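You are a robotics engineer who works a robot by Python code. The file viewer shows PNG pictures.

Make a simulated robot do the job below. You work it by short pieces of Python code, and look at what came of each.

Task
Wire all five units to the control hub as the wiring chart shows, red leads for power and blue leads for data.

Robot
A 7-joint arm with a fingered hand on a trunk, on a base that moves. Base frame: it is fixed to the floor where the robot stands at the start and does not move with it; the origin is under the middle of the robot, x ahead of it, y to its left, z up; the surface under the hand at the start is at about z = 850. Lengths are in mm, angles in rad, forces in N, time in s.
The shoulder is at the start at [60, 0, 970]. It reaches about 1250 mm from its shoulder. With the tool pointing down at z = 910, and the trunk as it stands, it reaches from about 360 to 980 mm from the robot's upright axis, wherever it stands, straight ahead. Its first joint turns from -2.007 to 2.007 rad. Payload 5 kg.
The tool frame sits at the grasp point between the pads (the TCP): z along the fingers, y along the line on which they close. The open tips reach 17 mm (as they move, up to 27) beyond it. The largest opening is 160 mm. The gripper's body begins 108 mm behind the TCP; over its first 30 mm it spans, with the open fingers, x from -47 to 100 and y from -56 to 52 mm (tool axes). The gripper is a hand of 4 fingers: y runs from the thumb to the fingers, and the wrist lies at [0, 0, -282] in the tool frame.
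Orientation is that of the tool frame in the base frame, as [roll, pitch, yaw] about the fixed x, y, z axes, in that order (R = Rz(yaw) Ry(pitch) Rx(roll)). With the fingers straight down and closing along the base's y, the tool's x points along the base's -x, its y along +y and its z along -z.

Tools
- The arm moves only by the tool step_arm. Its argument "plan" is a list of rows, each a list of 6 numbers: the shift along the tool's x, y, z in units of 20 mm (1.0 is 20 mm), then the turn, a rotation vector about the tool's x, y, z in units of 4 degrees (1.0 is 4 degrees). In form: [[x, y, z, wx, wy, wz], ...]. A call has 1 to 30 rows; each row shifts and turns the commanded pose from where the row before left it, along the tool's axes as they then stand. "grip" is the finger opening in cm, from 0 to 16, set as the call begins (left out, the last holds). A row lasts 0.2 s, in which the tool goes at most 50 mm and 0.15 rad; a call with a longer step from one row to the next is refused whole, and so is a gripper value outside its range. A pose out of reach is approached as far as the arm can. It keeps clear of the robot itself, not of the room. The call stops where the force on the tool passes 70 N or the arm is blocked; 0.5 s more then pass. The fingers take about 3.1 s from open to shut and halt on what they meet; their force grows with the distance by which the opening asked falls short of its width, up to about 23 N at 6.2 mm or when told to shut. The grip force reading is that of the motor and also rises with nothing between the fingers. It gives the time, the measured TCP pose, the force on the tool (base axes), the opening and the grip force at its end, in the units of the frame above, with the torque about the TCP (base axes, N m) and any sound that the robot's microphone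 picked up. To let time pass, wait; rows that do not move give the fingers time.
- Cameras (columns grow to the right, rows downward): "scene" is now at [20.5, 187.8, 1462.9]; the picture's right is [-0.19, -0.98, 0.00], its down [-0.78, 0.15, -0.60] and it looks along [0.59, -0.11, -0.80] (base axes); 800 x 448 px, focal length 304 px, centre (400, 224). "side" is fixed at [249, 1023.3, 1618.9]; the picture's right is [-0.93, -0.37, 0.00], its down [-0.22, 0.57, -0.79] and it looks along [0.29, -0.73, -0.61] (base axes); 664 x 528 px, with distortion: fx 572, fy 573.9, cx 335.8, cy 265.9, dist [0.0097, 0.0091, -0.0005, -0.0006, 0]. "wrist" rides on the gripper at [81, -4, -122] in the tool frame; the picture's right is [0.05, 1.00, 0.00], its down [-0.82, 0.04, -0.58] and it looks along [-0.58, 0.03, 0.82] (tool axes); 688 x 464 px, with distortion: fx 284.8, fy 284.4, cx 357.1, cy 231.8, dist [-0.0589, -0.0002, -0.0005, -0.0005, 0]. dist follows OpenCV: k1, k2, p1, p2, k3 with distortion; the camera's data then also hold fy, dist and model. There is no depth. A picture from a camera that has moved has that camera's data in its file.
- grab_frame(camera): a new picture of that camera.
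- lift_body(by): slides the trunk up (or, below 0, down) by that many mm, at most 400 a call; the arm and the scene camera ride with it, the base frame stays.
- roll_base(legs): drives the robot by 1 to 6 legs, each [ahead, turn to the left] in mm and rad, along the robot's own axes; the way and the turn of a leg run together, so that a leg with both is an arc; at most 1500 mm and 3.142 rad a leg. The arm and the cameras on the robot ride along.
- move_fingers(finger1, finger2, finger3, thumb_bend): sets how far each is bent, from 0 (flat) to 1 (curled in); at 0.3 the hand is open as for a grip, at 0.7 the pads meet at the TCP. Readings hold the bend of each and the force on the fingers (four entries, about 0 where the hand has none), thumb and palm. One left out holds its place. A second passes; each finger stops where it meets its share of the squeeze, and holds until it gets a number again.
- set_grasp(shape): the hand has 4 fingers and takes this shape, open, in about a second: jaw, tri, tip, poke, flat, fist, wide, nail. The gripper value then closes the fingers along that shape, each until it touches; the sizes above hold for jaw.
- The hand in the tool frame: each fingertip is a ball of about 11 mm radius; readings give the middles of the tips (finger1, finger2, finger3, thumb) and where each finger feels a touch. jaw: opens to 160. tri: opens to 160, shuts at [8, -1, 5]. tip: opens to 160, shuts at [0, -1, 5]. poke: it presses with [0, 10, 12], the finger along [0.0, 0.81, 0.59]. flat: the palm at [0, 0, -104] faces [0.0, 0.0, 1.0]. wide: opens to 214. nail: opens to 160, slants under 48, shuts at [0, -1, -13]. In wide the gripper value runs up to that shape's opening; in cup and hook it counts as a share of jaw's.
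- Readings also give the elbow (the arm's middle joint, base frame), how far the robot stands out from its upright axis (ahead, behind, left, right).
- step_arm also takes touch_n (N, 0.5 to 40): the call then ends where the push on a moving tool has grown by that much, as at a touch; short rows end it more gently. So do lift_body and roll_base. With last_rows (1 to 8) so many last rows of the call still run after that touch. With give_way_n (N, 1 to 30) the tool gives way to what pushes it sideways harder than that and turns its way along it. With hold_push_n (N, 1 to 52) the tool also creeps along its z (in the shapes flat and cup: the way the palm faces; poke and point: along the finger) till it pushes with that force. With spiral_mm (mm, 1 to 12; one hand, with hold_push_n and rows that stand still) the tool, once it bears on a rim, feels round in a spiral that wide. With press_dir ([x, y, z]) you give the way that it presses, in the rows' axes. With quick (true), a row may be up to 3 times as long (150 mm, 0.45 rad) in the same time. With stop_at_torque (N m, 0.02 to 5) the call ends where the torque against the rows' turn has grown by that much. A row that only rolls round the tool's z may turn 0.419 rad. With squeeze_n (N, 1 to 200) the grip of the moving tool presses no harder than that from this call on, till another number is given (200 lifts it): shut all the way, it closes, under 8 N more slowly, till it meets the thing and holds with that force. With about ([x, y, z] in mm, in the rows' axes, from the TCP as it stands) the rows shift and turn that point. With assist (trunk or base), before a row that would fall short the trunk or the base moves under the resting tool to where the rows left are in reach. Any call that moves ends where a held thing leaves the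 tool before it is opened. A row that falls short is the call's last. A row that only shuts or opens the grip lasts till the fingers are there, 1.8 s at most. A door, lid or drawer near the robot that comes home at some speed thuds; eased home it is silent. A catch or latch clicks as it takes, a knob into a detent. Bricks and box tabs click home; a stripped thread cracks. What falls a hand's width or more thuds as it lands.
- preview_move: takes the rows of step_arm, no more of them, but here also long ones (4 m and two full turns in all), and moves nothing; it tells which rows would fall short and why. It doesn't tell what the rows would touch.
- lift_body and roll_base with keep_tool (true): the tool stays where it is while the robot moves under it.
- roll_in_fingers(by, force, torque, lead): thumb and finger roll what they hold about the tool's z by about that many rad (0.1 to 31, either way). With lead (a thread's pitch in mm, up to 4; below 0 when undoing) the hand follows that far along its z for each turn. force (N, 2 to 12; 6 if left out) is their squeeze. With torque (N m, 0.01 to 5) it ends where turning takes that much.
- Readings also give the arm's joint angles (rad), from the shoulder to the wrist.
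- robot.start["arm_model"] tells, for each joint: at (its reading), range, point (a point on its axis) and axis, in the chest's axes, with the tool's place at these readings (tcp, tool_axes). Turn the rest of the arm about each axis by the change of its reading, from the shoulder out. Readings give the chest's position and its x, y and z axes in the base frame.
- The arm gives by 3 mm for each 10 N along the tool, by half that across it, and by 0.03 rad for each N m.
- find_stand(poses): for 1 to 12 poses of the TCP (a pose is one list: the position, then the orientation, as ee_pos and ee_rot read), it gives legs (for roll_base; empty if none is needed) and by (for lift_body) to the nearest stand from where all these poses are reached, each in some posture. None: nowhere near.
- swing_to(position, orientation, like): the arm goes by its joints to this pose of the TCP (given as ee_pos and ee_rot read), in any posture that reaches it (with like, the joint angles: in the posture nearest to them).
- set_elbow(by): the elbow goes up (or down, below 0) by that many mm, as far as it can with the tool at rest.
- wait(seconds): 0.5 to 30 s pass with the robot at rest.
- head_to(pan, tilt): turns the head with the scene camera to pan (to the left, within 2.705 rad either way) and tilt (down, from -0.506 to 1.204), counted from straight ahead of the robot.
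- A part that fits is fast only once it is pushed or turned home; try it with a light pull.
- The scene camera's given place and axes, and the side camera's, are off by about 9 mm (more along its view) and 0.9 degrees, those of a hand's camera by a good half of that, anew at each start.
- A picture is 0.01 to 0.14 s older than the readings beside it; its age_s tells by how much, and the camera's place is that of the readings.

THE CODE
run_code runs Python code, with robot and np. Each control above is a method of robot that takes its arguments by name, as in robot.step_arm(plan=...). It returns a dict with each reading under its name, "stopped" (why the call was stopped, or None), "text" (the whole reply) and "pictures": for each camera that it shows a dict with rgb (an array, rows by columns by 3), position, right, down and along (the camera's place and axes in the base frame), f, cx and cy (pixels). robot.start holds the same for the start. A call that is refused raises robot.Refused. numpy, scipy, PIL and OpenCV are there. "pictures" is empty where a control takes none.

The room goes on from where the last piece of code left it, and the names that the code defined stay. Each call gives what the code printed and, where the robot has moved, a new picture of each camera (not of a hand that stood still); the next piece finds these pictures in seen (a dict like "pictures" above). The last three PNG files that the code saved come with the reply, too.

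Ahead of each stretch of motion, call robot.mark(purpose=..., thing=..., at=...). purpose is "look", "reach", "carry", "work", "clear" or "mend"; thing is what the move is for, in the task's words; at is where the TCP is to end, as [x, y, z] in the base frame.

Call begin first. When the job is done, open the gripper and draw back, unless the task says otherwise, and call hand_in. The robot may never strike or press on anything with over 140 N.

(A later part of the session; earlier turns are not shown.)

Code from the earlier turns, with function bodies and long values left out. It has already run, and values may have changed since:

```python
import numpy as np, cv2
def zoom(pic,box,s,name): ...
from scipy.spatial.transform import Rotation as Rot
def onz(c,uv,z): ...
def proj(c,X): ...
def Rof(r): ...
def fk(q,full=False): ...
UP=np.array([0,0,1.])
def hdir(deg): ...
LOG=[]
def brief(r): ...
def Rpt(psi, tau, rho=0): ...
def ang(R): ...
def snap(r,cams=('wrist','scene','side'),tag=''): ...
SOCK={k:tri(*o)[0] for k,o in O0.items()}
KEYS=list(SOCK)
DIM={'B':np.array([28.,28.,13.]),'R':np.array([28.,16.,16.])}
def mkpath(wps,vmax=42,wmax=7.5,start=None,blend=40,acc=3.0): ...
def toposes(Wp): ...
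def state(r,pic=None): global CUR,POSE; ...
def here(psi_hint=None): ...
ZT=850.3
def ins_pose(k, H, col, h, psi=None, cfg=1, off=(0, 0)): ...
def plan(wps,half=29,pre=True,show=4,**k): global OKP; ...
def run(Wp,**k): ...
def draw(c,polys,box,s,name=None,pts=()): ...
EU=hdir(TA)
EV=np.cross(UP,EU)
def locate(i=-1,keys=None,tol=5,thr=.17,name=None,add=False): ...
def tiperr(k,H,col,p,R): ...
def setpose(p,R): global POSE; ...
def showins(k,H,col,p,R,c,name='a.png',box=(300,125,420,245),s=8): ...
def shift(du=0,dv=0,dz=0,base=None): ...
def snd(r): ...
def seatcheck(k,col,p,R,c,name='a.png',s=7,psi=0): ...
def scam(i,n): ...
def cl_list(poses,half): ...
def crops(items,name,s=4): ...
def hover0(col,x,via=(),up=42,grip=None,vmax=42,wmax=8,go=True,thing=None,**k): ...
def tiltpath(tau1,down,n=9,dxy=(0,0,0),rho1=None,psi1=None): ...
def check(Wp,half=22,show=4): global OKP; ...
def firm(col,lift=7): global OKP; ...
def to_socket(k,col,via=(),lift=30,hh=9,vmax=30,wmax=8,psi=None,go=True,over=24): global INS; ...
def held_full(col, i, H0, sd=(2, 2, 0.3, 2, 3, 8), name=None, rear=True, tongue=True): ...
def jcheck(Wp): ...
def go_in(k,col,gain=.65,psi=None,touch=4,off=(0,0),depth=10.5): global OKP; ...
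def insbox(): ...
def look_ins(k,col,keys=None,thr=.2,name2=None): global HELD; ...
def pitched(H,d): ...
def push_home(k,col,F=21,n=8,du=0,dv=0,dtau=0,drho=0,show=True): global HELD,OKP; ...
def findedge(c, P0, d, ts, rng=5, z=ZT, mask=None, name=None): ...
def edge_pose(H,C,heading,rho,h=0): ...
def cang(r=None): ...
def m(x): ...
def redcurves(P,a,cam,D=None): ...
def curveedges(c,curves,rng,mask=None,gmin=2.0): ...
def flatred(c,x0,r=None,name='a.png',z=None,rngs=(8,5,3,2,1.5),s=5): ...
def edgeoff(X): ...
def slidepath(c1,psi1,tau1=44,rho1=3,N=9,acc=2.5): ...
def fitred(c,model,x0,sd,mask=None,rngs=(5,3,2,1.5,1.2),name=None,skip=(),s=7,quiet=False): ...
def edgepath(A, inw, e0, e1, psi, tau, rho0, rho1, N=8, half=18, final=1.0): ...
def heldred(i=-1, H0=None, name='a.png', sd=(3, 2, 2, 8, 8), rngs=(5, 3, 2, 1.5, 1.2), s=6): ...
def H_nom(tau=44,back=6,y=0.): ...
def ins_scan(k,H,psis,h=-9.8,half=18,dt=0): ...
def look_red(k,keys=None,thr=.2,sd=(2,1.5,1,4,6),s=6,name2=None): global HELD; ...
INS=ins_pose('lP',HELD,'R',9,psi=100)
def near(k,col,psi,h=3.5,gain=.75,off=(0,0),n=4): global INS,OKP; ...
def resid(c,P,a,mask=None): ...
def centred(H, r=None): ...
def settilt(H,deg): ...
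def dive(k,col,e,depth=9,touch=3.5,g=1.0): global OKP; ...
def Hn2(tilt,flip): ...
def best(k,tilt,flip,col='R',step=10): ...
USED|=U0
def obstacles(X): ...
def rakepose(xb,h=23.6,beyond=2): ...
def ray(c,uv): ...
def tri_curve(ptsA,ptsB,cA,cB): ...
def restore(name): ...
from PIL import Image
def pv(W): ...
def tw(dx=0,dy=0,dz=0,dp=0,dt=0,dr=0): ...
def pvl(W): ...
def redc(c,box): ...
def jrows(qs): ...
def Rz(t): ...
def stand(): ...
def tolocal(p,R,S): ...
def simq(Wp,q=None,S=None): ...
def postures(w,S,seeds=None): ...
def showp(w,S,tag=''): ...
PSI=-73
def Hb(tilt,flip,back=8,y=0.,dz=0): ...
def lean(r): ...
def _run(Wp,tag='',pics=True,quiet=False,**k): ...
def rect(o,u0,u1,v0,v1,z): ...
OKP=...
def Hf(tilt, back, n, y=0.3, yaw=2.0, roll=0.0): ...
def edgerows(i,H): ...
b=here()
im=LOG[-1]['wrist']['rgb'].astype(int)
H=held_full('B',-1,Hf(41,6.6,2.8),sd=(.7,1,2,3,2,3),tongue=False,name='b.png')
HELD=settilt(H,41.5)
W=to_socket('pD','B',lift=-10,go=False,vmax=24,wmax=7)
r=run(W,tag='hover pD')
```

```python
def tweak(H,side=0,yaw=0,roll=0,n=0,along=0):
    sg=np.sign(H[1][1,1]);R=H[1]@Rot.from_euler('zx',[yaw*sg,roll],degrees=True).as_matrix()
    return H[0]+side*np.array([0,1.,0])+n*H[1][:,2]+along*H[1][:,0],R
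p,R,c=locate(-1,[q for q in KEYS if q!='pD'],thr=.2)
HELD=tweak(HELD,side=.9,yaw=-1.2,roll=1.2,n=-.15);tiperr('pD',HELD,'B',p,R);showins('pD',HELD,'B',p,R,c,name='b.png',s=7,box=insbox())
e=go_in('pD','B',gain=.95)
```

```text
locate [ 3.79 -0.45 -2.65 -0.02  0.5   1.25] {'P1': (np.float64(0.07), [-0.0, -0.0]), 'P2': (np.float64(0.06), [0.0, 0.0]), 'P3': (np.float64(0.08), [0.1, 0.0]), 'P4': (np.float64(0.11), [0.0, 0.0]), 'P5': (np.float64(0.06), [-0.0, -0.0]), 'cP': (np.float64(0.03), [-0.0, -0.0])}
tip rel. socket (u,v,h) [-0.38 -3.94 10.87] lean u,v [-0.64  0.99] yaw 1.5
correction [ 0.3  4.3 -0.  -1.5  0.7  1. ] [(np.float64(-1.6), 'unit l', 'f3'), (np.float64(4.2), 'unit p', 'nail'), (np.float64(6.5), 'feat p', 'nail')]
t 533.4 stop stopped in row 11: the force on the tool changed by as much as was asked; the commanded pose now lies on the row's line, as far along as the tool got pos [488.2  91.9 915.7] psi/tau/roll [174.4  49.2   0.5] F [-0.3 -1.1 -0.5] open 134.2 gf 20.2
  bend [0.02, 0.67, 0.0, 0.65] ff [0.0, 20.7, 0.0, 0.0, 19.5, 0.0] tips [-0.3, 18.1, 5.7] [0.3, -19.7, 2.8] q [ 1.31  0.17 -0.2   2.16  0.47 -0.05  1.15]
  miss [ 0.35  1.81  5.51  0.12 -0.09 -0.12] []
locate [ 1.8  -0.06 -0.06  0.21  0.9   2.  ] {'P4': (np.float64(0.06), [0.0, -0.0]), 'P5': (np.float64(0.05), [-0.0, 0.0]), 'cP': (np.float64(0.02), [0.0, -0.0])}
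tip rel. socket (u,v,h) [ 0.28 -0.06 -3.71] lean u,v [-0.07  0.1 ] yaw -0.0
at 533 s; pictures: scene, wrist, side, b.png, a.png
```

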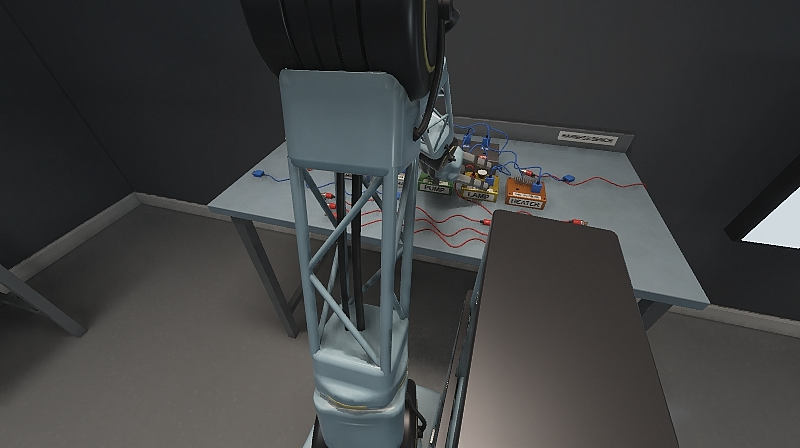

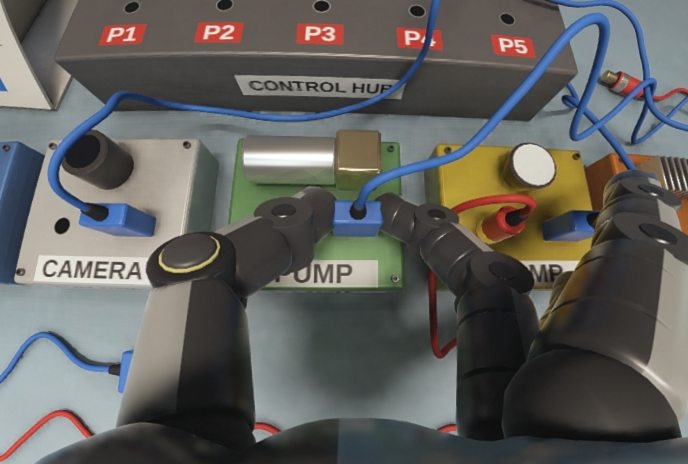

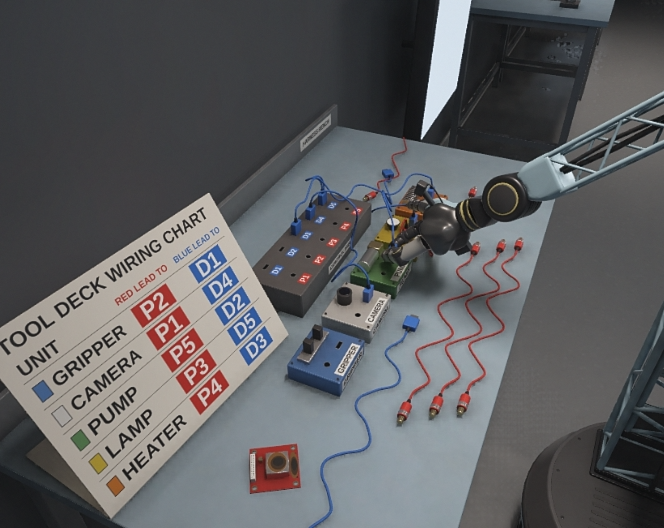

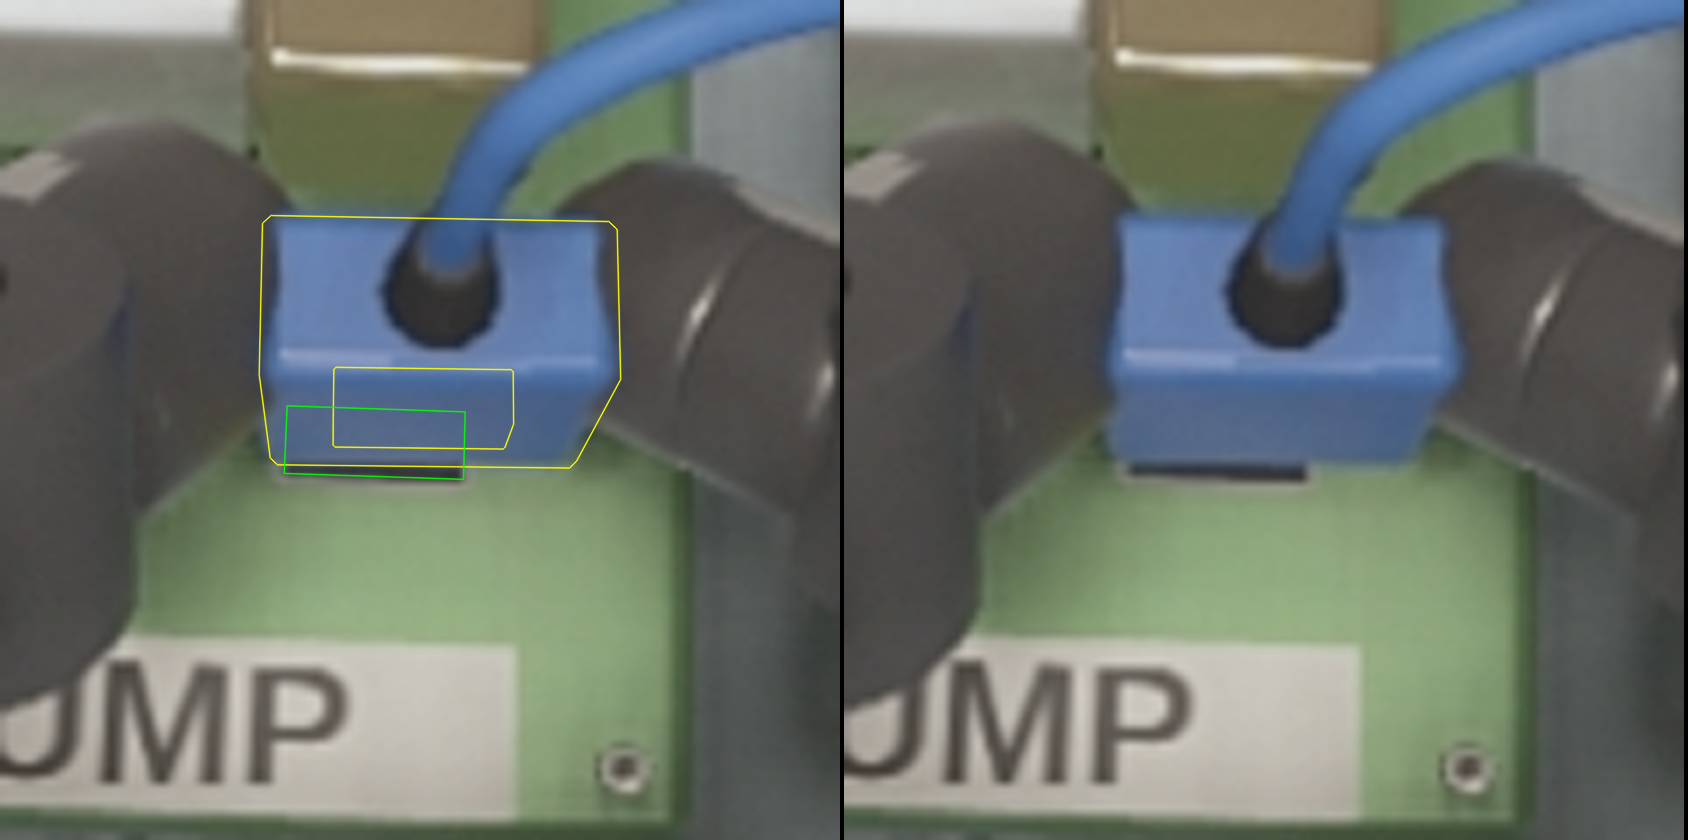

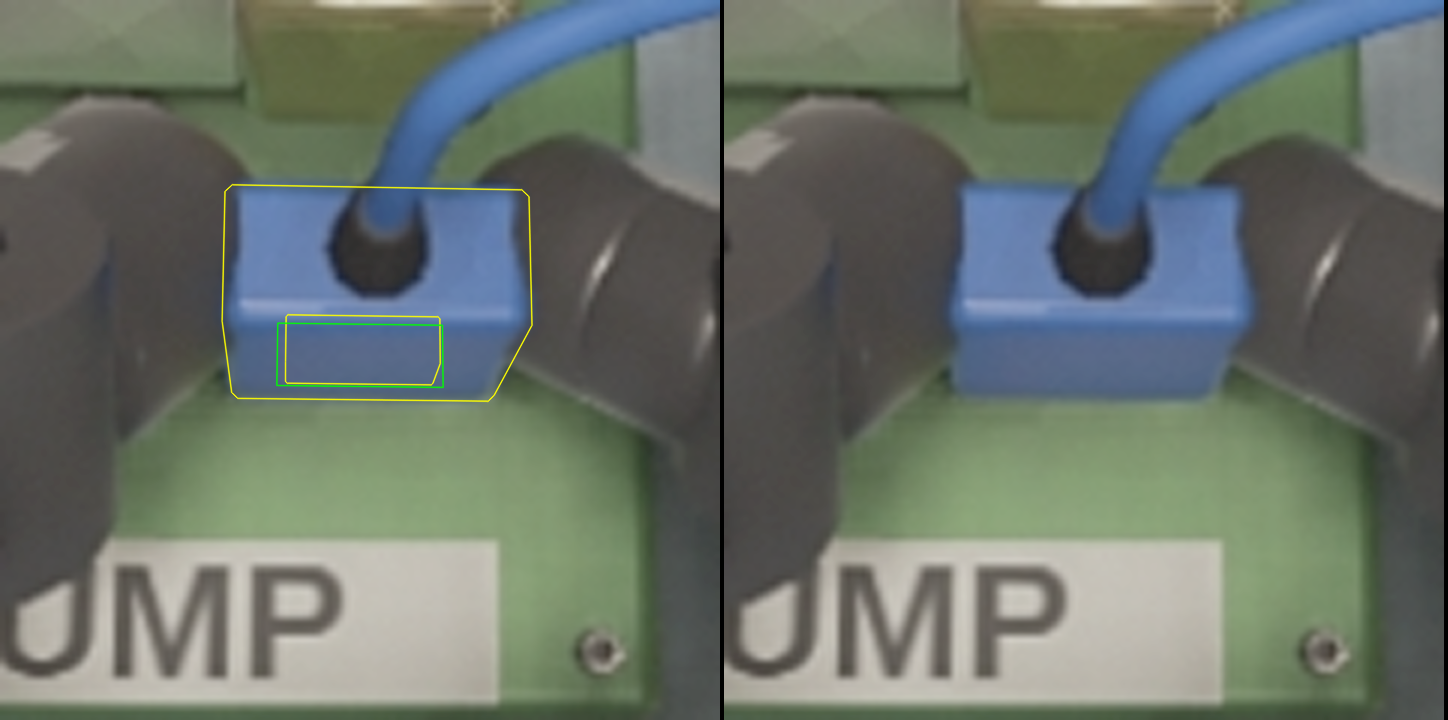

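```python
e=push_home('pD','B',F=9,n=6,drho=.6)
```

```text
t 534.7 stop None pos [489.   93.  913.5] psi/tau/roll [174.3  49.7   1.1] F [ 0.13 -1.01  7.88] open 134.1 gf 20.5
  bend [0.02, 0.67, 0.0, 0.65] ff [0.0, 21.3, 0.0, 0.1, 20.4, 0.1] tips [-0.2, 18.1, 4.6] [0.3, -19.7, 2.8] q [ 1.3   0.17 -0.2   2.17  0.48 -0.07  1.15]
  miss [-0.5   3.11 -1.56 -0.17  0.58 -0.04] []
[-0.4, -0.1, 8.0] [None, [0.0, 14.0, 4.7], None, [-0.5, -12.5, 2.3]] sank 2.2
locate [ 1.99  0.01  0.16  0.13  0.91 -0.98] {'P4': (np.float64(0.06), [0.1, -0.0]), 'P5': (np.float64(0.05), [-0.1, -0.0]), 'cP': (np.float64(0.02), [0.0, 0.0])}
tip rel. socket (u,v,h) [ 0.69  0.13 -5.93] lean u,v [ 0.49 -0.55] yaw -0.1
at 535 s; pictures: scene, wrist, side, a.png
```

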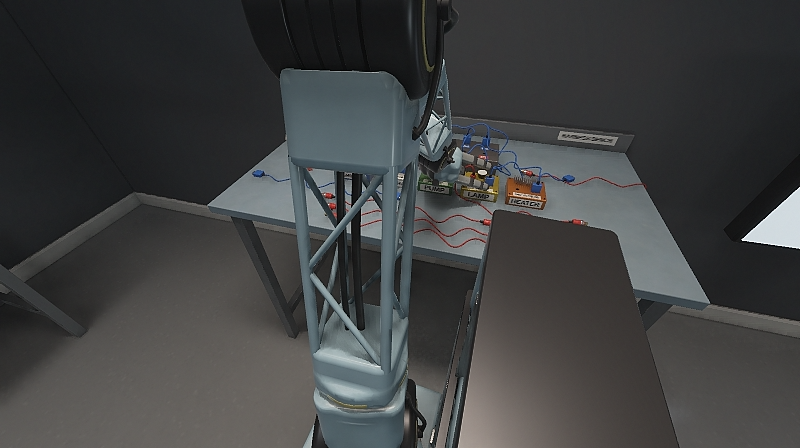

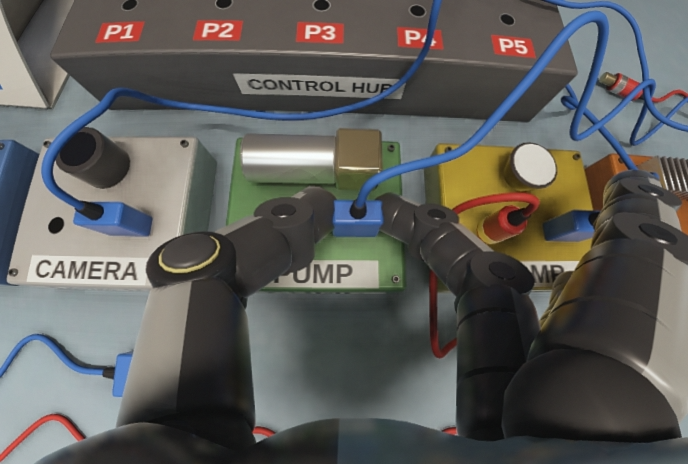

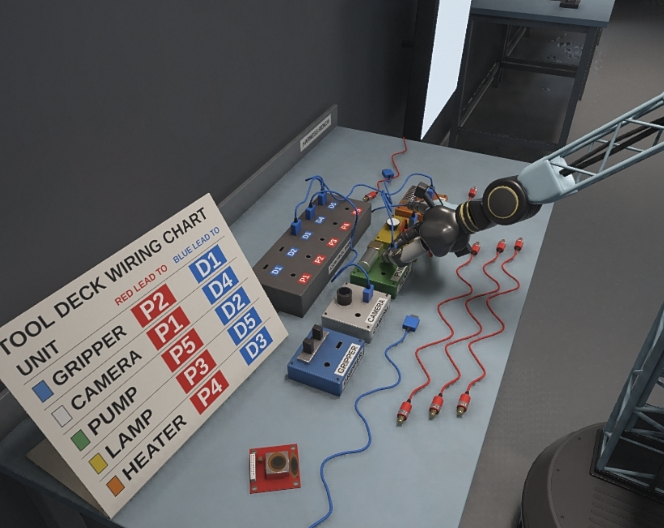

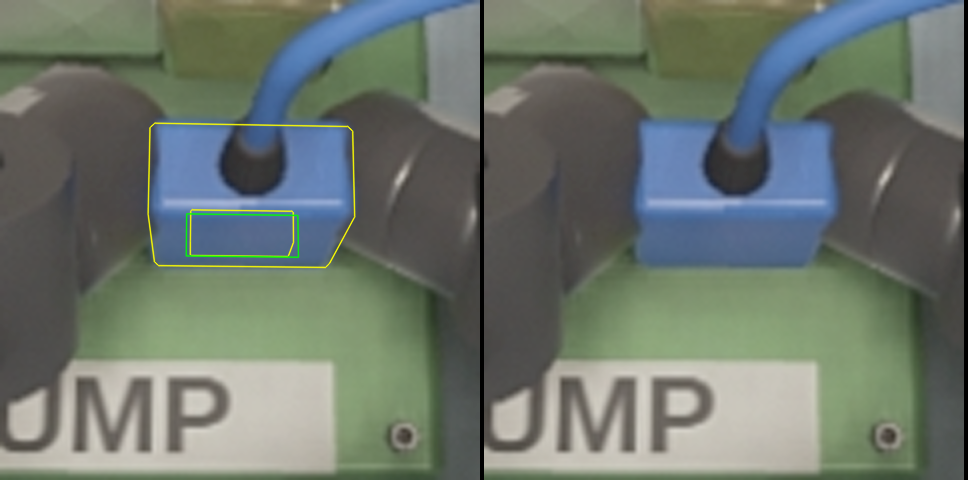

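```python
for i,L in enumerate(LOG):
    t=L['tag']
    if any(k in t for k in('cD','hD','pD','D3')) and 'ee_pos' in L['r']:
        rr=L['r'];print(i,t,rr['ee_pos'],rr['force'],np.round(ang(Rof(rr)),1),rr['fingertips'][1],snd(rr))
```

```text
82 hover hD [471.0, -176.8, 927.8] [0.4, 0.1, -0.1] [  0.6 -46.1   3.5] [-0.2, 17.1, 5.0] []
83 in hD [472.2, -177.2, 917.1] [-0.5, -0.4, 0.0] [ -0.4 -51.8   2.5] [-0.2, 17.1, 5.0] []
84 home hD [473.5, -178.8, 908.7] [4.1, -0.5, 21.7] [ -0.5 -52.3   2.2] [-0.2, 17.1, 5.0] []
85 clear hD [449.6, -177.6, 936.4] [0.6, 0.2, -0.2] [ -0.4 -51.9   2.4] [0.3, 28.1, 6.7] []
95 hover cD [493.3, 222.5, 933.4] [-0.2, -0.1, -0.3] [170.   45.2   0.6] [-0.6, 16.5, 5.5] []
96 in cD [495.3, 223.5, 918.6] [-0.7, -0.3, 1.6] [170.   45.3   1.2] [-0.6, 16.5, 5.5] []
97 home cD [493.4, 223.4, 911.2] [1.6, -2.2, 20.5] [170.   45.6   1. ] [-0.3, 15.9, 4.5] []
98 clear cD [463.8, 224.8, 944.3] [-0.7, 0.6, 0.1] [170.   45.    1.4] [0.4, 27.9, 7.5] []
123 hover D3 [699.0, 101.9, 955.2] [0.0, 0.0, -0.7] [ -1.5 -50.1   4.7] [0.0, 16.9, 4.9] []
124 in D3 [698.5, 102.6, 943.2] [0.3, 1.9, 0.0] [ -2.2 -54.    2.1] [0.0, 17.6, 6.0] []
125 home D3 [698.5, 103.7, 935.8] [3.7, 2.3, 18.3] [ -2.1 -52.4   2.2] [0.0, 17.6, 6.0] []
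126 clear D3 [673.4, 106.4, 974.7] [0.3, -1.1, -0.5] [ -2.3 -51.7   2.1] [-0.5, 25.9, 7.1] []
177 hover pD [487.3, 88.9, 930.1] [-0.4, 0.2, 0.1] [176.   48.5  -0.4] [-0.3, 18.1, 5.7] []
178 in pD [488.2, 91.9, 915.7] [-0.3, -1.1, -0.5] [174.4  49.2   0.5] [-0.3, 18.1, 5.7] []
179 home pD [489.0, 93.0, 913.5] [-0.4, -0.1, 8.0] [174.3  49.7   1.1] [-0.2, 18.1, 4.6] []
at 535 s; pictures: none, as the robot has not moved
```

```python
e=push_home('pD','B',F=21,n=8,du=-.4,dtau=-1.0);print(CUR['finger forces'])
```

```text
t 536.5 stop None pos [487.3  92.6 907.9] psi/tau/roll [174.4  48.8   0.8] F [ 0.87  0.38 18.8 ] open 134.1 gf 23.4
  bend [0.02, 0.67, 0.0, 0.65] ff [0.1, 23.6, 0.1, 0.0, 23.7, 0.0] tips [-0.2, 18.1, 4.6] [0.3, -19.7, 2.8] q [ 1.28  0.18 -0.22  2.17  0.49 -0.06  1.14]
  miss [-0.83  3.2  -6.49  0.03  0.15 -0.13] []
[0.7, -0.3, 20.5] [None, [0.0, 13.5, 4.6], None, [0.4, -11.8, 3.3]] sank 5.6
locate [ 0.61 -0.58  0.72  0.51  1.37  0.64] {'cP': (np.float64(0.03), [0.0, -0.0])}
tip rel. socket (u,v,h) [  0.41   2.03 -13.5 ] lean u,v [-0.32 -0.45] yaw -0.2
[0.1, 23.6, 0.1, 0.0, 23.7, 0.0]
at 537 s; pictures: scene, wrist, side, a.png
```

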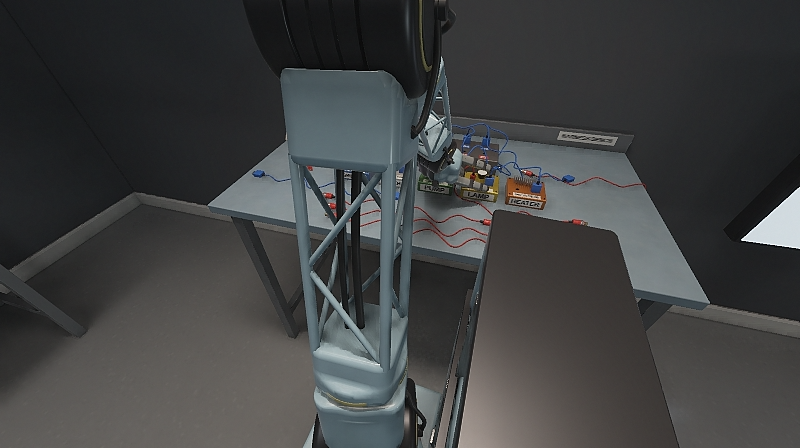

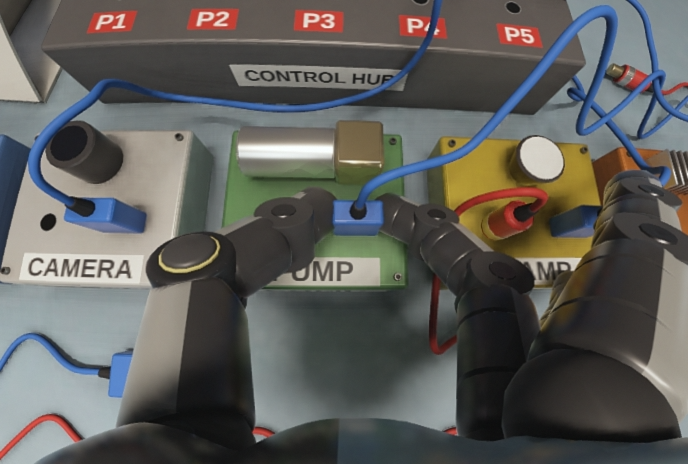

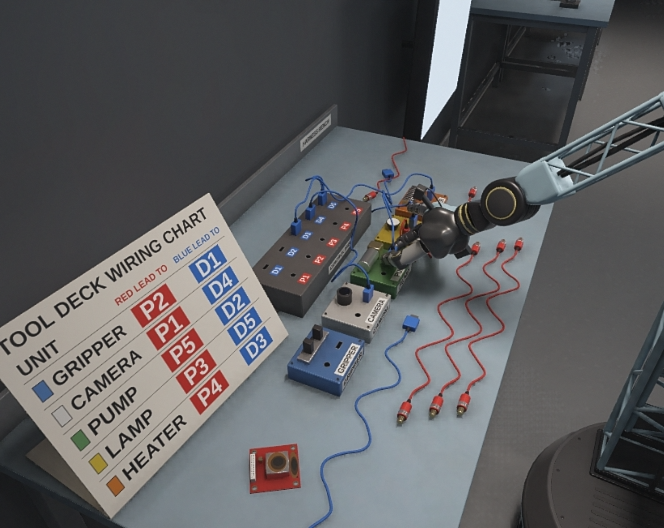

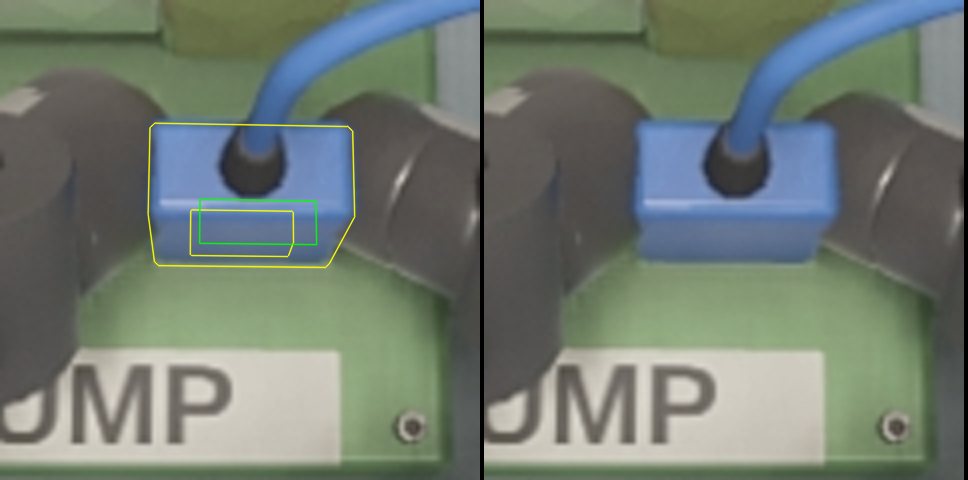

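```python
def release2(k,d=.06,back=(-22,0,28),tag=None,F=None,more=()):
    global OKP
    F=CUR['force'][2] if F is None else F;b=here();OKP=True;up=max(0,.42*(F-3))
    robot.mark(purpose='clear',thing=('red' if 'P' in k else 'blue')+' lead',at=shift(*back)[:3].round().tolist())
    r=run(np.array([b,shift(0,0,up*.6,b),shift(0,0,up,b)]),pics=False,quiet=True);print('unloaded',r['force'])
    bd=r['bend'];r=state(robot.move_fingers(finger2=bd[1]-d,thumb_bend=bd[3]-d));print('open',r['fingertips'][1],r['fingertips'][3],r['finger forces'],r['force'])
    USED.add(k);b=here()
    r=run(mkpath([shift(back[0]*.45,back[1]*.45,back[2]*.3,b),shift(*back,b)],vmax=14,acc=2,blend=8),tag=tag or 'clear '+k)
    return r
r=release2('pD',back=(-30,0,36))
p,R,c=locate(-1,None,thr=.2);setpose(p,R)
seatcheck('pD','B',p,R,c,name='a.png');seatcheck('cD','B',p,R,c,name='b.png');seatcheck('lD','B',p,R,c,name=None)
```

```text
unloaded [3.0, -1.2, 4.8]
open [0.1, 29.3, 6.0] [-0.4, -34.0, 3.6] [0.0, 0.0, 0.0, 0.1, 0.0, 0.0] [0.3, -0.5, -0.1]
t 542.3 stop None pos [457.5  96.  942.3] psi/tau/roll [174.3  48.5   1. ] F [ 0.1  0.6 -0.5] open 149.5 gf 0.1
  bend [0.0, 0.61, 0.0, 0.59] ff [0.0, 0.1, 0.0, 0.0, 0.1, 0.1] tips [0.1, 29.3, 6.0] [-0.4, -34.0, 3.6] q [ 1.61  0.08  0.14  2.2   1.82 -0.08 -0.22]
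  miss [ 0.44  1.03 -0.22 -0.13  0.13  0.01] []
locate [ 2.9   0.82  0.3  -0.57  1.71 -0.09] {'P4': (np.float64(0.07), [0.1, -0.1]), 'P5': (np.float64(0.06), [-0.0, 0.0]), 'cP': (np.float64(0.02), [0.0, 0.0])}
seat pD v,h,lean [ 0.58 -0.91  0.47] err 0.25
seat cD v,h,lean [ 0.23 -0.22  7.69] err 0.31
seat lD v,h,lean [-0.83 -1.06 -2.88] err 0.27
at 542 s; pictures: scene, wrist, side, a.png, b.png
```

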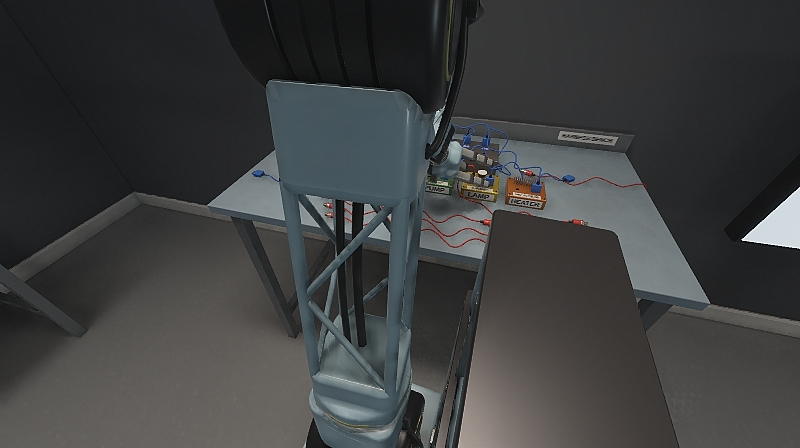

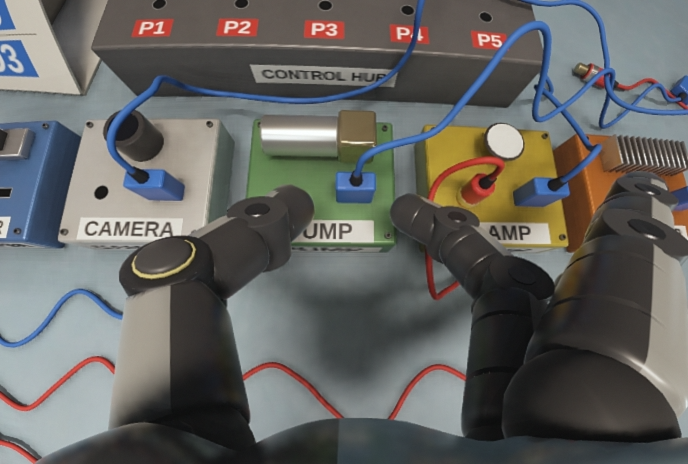

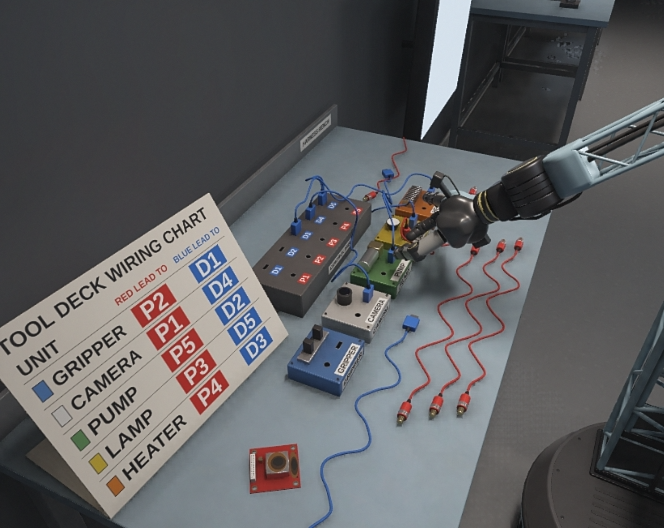

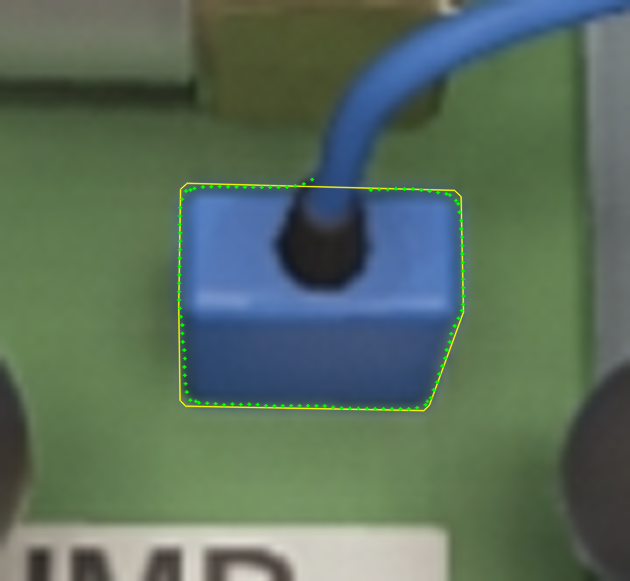

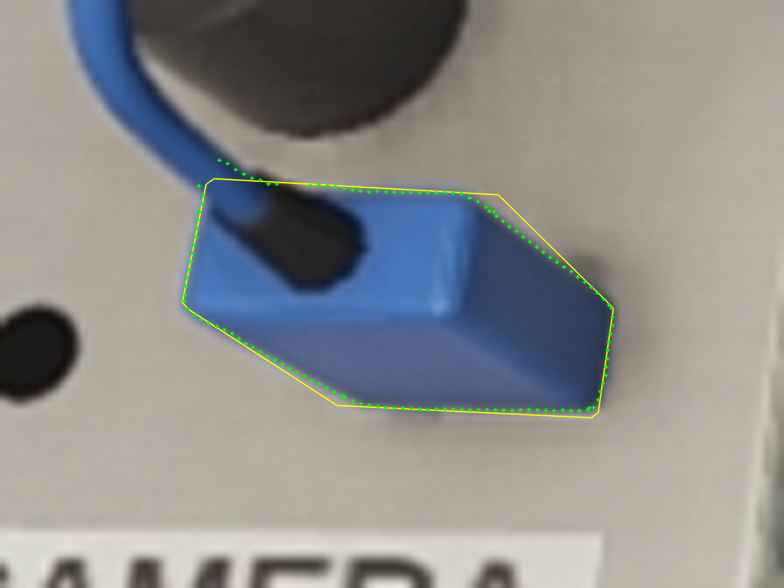

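```python
def seatpose(k,col,h=0,v=0,u=0,lean=0):
    Rp=np.array([-UP,-EV,np.cross(-UP,-EV)]).T;Rl=Rot.from_rotvec(np.radians(lean)*EU).as_matrix()
    return SOCK[k]+u*EU+v*EV+h*UP+Rl@(UP*DIM[col][0]/2),Rl@Rp
def boxedges(col,P,R):
    L,Wd,T=DIM[col];S=[np.array([a*L/2,b*Wd/2,c_*T/2]) for a in(-1,1) for b in(-1,1) for c_ in(-1,1)]
    return [(P+R@S[i],P+R@S[j]) for i in range(8) for j in range(i) if (np.abs(S[i]-S[j])>0).sum()==1]
ims=[]
for i in(177,-1):
    p,R,c=locate(i,None,thr=.2)
    for h in(0,4):
        P,Rp=seatpose('cD','B',h);uv=proj(c,P);box=(int(uv[0]-55),int(uv[1]-35),int(uv[0]+55),int(uv[1]+35))
        ims.append(draw(c,[(proj(c,np.array(e)),(255,255,0)) for e in boxedges('B',P,Rp)],box,7))
Image.fromarray(np.vstack([np.hstack(ims[:2]),np.hstack(ims[2:])])).save('a.png')
```

```text
locate [ 3.79 -0.45 -2.65 -0.02  0.5   1.25] {'P1': (np.float64(0.07), [-0.0, -0.0]), 'P2': (np.float64(0.06), [0.0, 0.0]), 'P3': (np.float64(0.08), [0.1, 0.0]), 'P4': (np.float64(0.11), [0.0, 0.0]), 'P5': (np.float64(0.06), [-0.0, -0.0]), 'cP': (np.float64(0.03), [-0.0, -0.0])}
locate [ 2.9   0.82  0.3  -0.57  1.71 -0.09] {'P4': (np.float64(0.07), [0.1, -0.1]), 'P5': (np.float64(0.06), [-0.0, 0.0]), 'cP': (np.float64(0.02), [0.0, 0.0])}
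at 542 s; pictures: a.png
```

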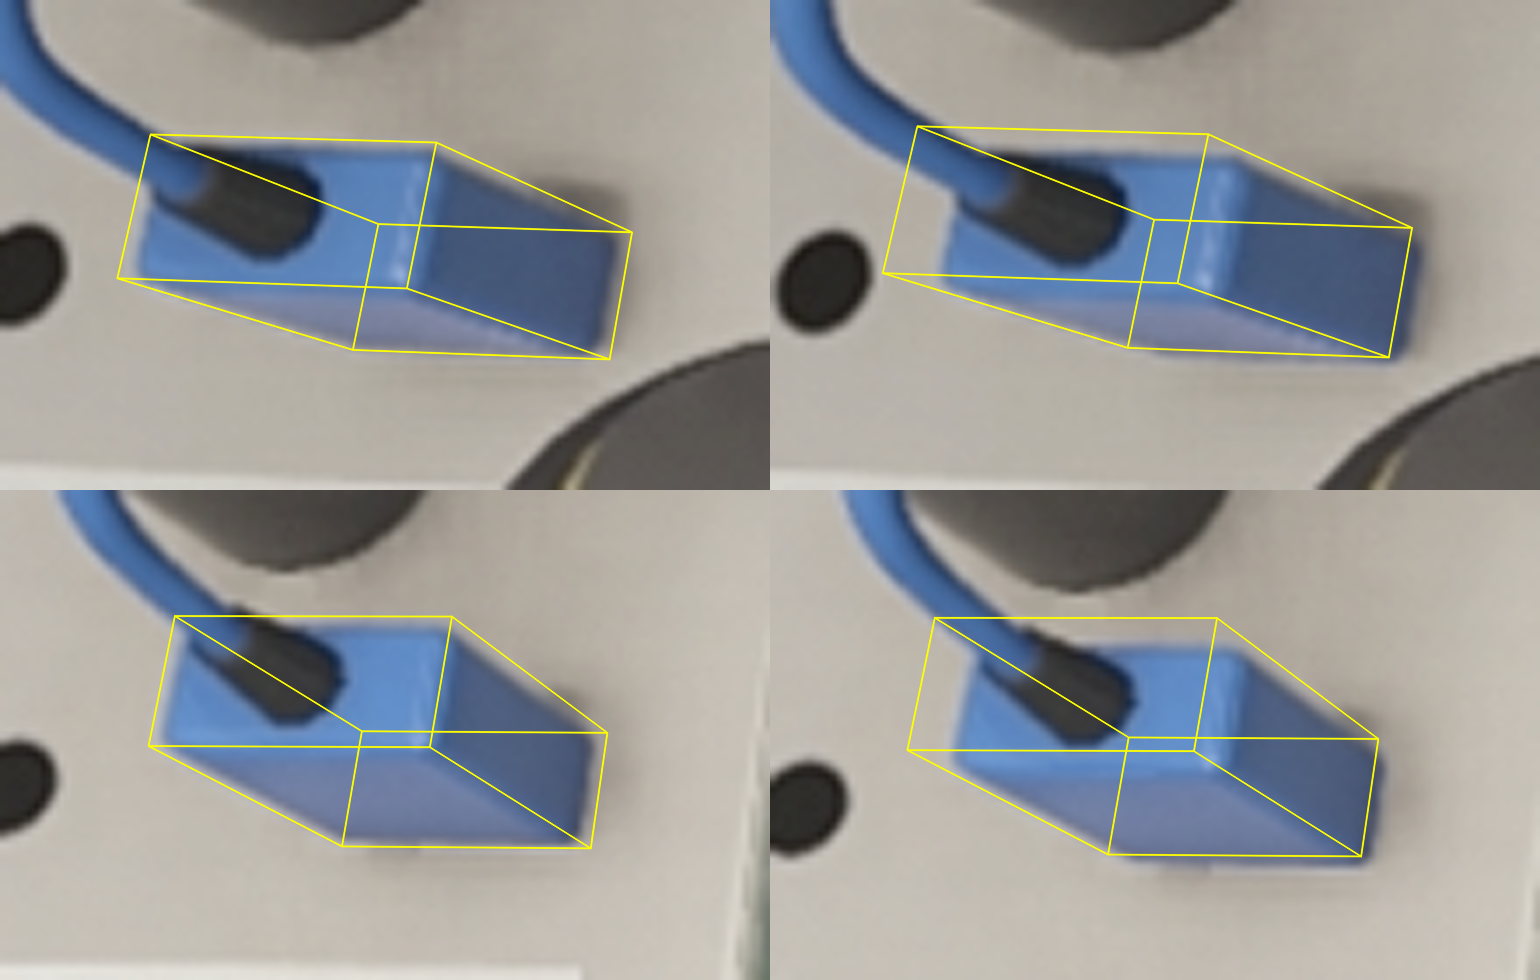

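```python
for flip in(True,False):
    for t in(40,46,52):
        I=ins_pose('D2',Hb(t,flip,7),'B',-11);print(flip,t,np.round(I[3:]),[(float(a),b,c) for a,b,c in cl_list(toposes([I]),21)[:4]])
snap(CUR);sc=scam(-1,'scene');sd_=scam(-1,'side')
print(onz(sd_,(388,174),ZT+7),onz(sc,(570,179),ZT+7))
crops([(LOG[-1]['side'],(350,125,450,215)),(LOG[-1]['scene'],(510,150,660,210))],'a.png',7)
zoom(LOG[-1]['wrist'],(500,0,688,200),6,'b.png')
```

```text
True 40 [-183.   50.    0.] [(-3.0, 'hub', 'f3'), (6.4, 'plug D3', 'f2'), (14.5, 'plug D4', 'f1'), (55.7, 'plug D5', 'f1')]
True 46 [-183.   44.   -0.] [(0.5, 'hub', 'f3'), (6.1, 'plug D3', 'f2'), (13.8, 'plug D4', 'f1'), (55.5, 'plug D5', 'f1')]
True 52 [-183.   38.   -0.] [(3.8, 'hub', 'nail'), (6.0, 'plug D3', 'f2'), (13.4, 'plug D4', 'f1'), (55.3, 'plug D5', 'f1')]
False 40 [-363.  -50.    0.] [(0.2, 'hub', 'f1'), (8.7, 'plug D3', 'thumb'), (16.8, 'chart', 'f3'), (17.5, 'feat p', 'cam')]
False 46 [-363.  -44.    0.] [(2.9, 'hub', 'f1'), (8.5, 'plug D3', 'thumb'), (16.3, 'chart', 'f3'), (32.5, 'feat p', 'cam')]
False 52 [-363.  -38.    0.] [(3.8, 'hub', 'nail'), (8.4, 'plug D3', 'thumb'), (15.9, 'chart', 'f3'), (48.2, 'feat p', 'cam')]
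[ 617.54 -306.54  857.3 ] [ 618.19 -315.48  857.3 ]
at 542 s; pictures: a.png, b.png
```

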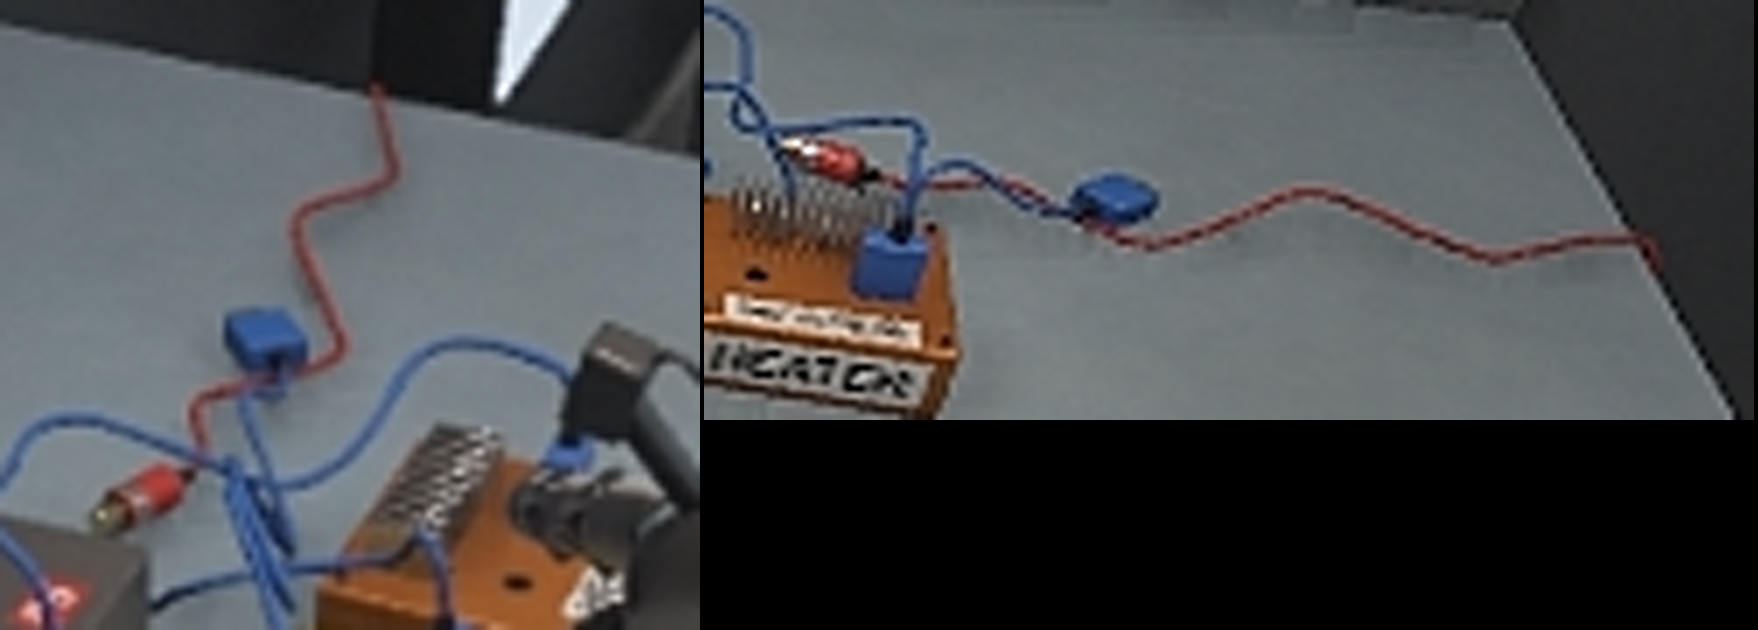

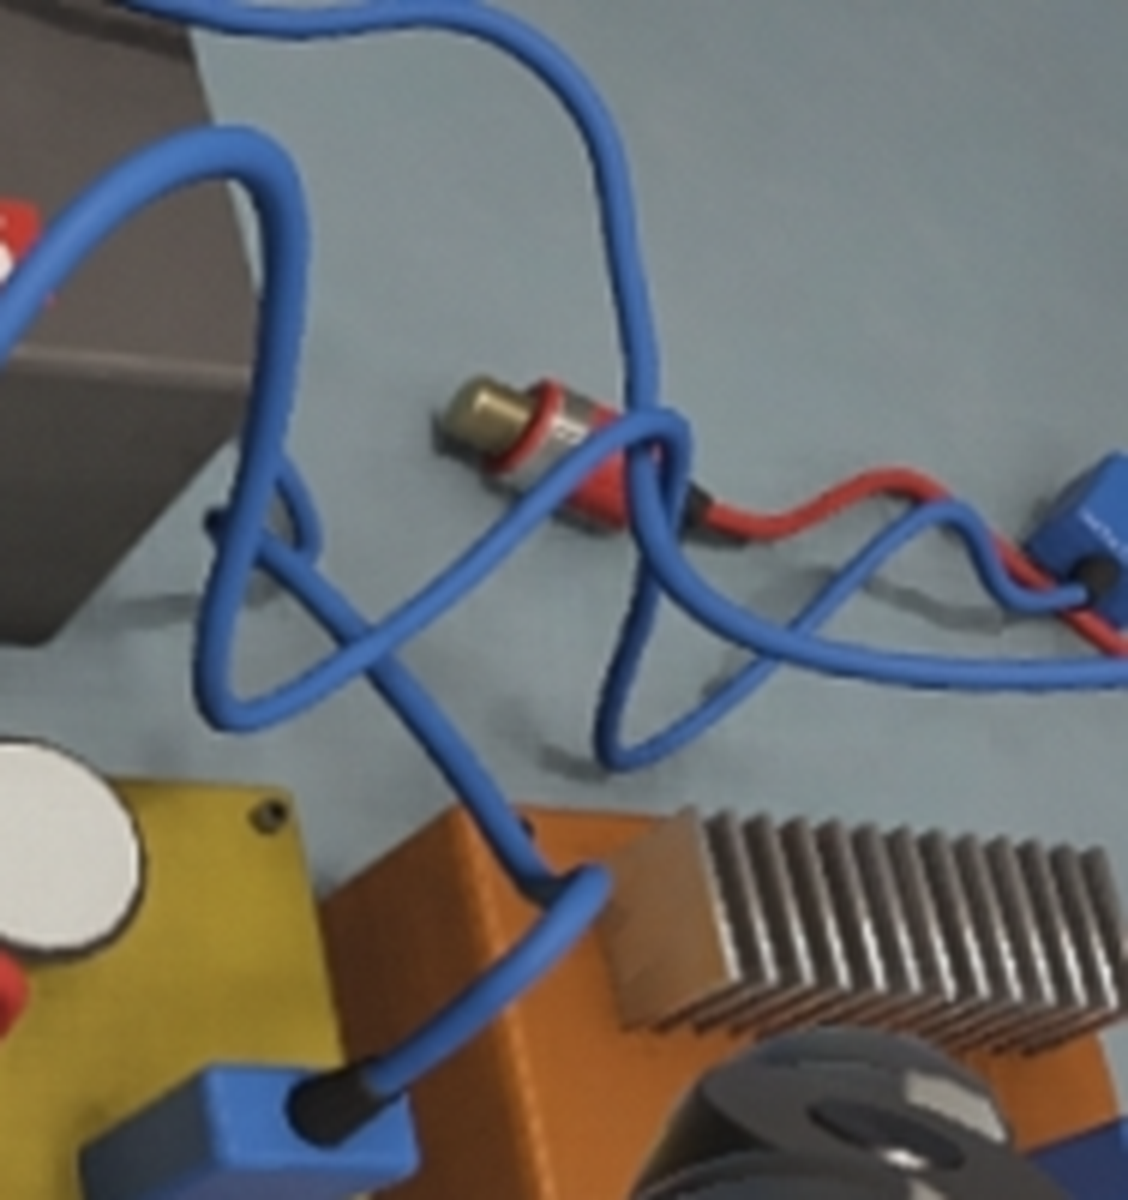

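```python
b=here();xB=np.array([618,-310,-48.])
W=plan([b+[-3,0,40,18,0,0],[480,70,1030,-135,22,0],[520,40,1050,-95,0,0]],30,vmax=36,wmax=8,blend=25);jcheck(W)
robot.mark(purpose='reach',thing='blue lead (the pump\'s, free end)',at=[615,-305,870])
r=run(W,pics=False,grip=4.4)
r=state(robot.roll_base(legs=[[-255,0]]));lean(r);print(r['robot x, y, heading'])
W=hover0('B',xB,flip=True,rho=0,go=False,up=46);jcheck(W)
r=run(W,tag='hover B5a')
zoom(LOG[-1]['wrist'],(220,60,500,300),5,'a.png')
```

```text
clear: plug pD/f2 24.2@0, plug pD/thumb 24.6@0, plug pD/nail 28.0@0, unit p/nail 36.3@0
16 rows; would fall short: row 2, 3, 4, 5, 6, 7, 8, 9, 10, 11, 12, 13 (row 2: joint 1 at its end (1 is at the shoulder); short by 7.0 mm and 0.052 rad; another posture of the arm reaches the last pose; with assist the robot looks for a place from which the rows are in reach)
joint margins [0.   0.37 1.91 0.37 0.   0.47 0.02] j2min 0.06 ikerr 0.369 end [ 1.94  0.55  0.62  1.14  2.83 -1.54 -2.98]
Traceback (most recent call last):
  File "code285", line 4, in <module>
    r=run(W,pics=False,grip=4.4)
  File "code34", line 12, in run
    if not OKP: raise RuntimeError('preview not clean')
                ^^^^^^^^^^^^^^^^^^^^^^^^^^^^^^^^^^^^^^^
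RuntimeError: preview not clean
at 542 s; pictures: scene, wrist, side
```

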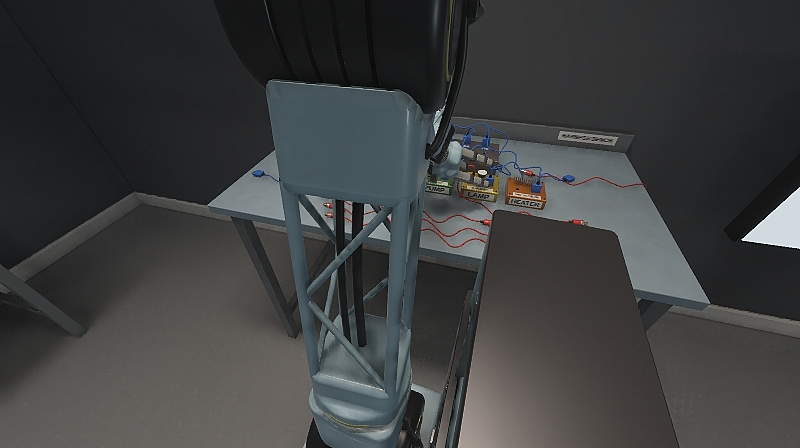

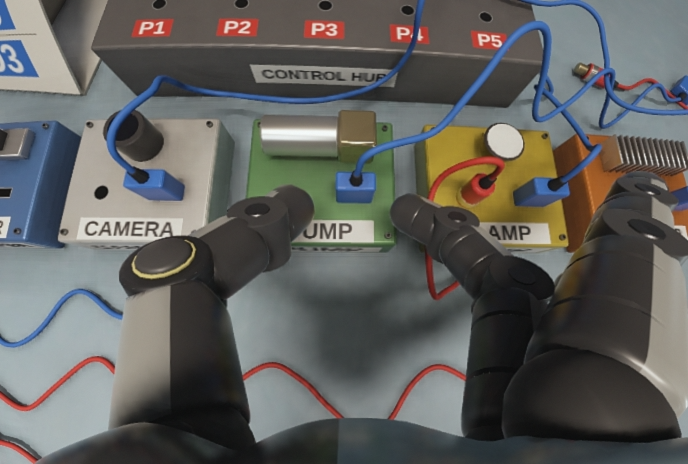

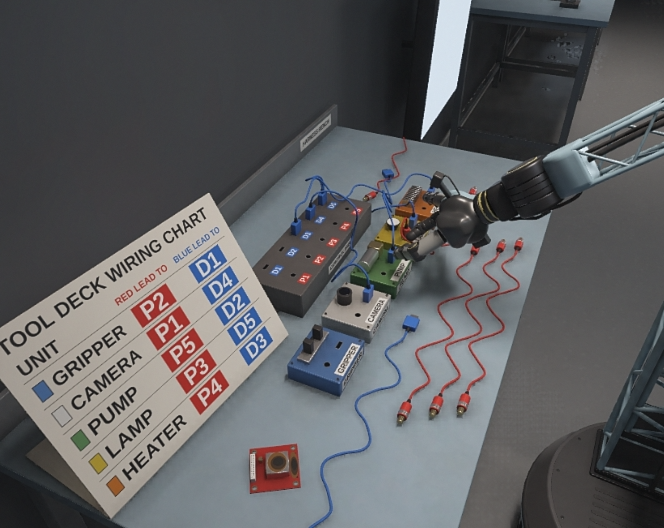

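```python
def fkw(q,S=None):
    S=stand() if S is None else S;p,R=fk(q);Z=Rz(S[3]);return Z@p+S[:3],Z@R
def swingplan(T,j1=None,half=30,sg=1,q1=None):
    S=stand();q0=np.array(CUR['joint angles']);T=np.array(T,float);p,R=tolocal(T[:3],Rpt(*T[3:]),S)
    if q1 is None:
        o=[a for a in postures(T,S) if a[1][5]*sg>0];q1=min(o,key=lambda a:np.abs(a[1]-q0).sum()*.15+abs(a[1][2])*.5-a[0])[1]
    ps=[fkw(q0+(q1-q0)*f) for f in np.linspace(0,1,16)]
    print('q1',np.round(q1,2));print([np.round(a[0]).astype(int).tolist() for a in ps[::3]]);l=cl_list(ps,half);print([(float(a),b,c) for a,b,c in l[:4]]);return q1,l[0][0]
def swing(T,q1,tag='swung'):
    global PSI
    T=np.array(T,float);r=state(robot.swing_to(position=T[:3].tolist(),orientation=Rot.from_matrix(Rpt(*T[3:])).as_euler('xyz').tolist(),like=list(map(float,q1))));PSI=T[3];brief(r);lean(r);return r
T=[500,50,1070,-110,5,0];q1,cl=swingplan(T)
if cl>15:
    robot.mark(purpose='reach',thing='blue lead (the pump\'s, free end)',at=[615,-305,870]);r=swing(T,q1)
```

```text
q1 [ 1.57  0.43 -0.07  1.2   0.11  1.5   0.18]
[[458, 99, 941], [543, 160, 1018], [571, 202, 1058], [562, 200, 1063], [536, 145, 1056], [500, 50, 1070]]
[(21.5, 'plug pD', 'f2'), (30.2, 'plug lP', 'f3'), (34.9, 'unit p', 'nail'), (38.0, 'plug lD', 'f3')]
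t 546.5 stop None pos [ 500.5   50.2 1069.3] psi/tau/roll [-109.9    5.     0.1] F [0.9 0.6 0.9] open 149.6 gf 0.0
  bend [0.0, 0.61, 0.0, 0.59] ff [0.1, 0.0, 0.0, 0.0, 0.1, 0.0] tips [0.1, 29.3, 6.0] [-0.4, -34.0, 3.6] q [ 1.53  0.44 -0.12  1.2   0.14  1.5   0.16]
at 547 s; pictures: scene, wrist, side
```

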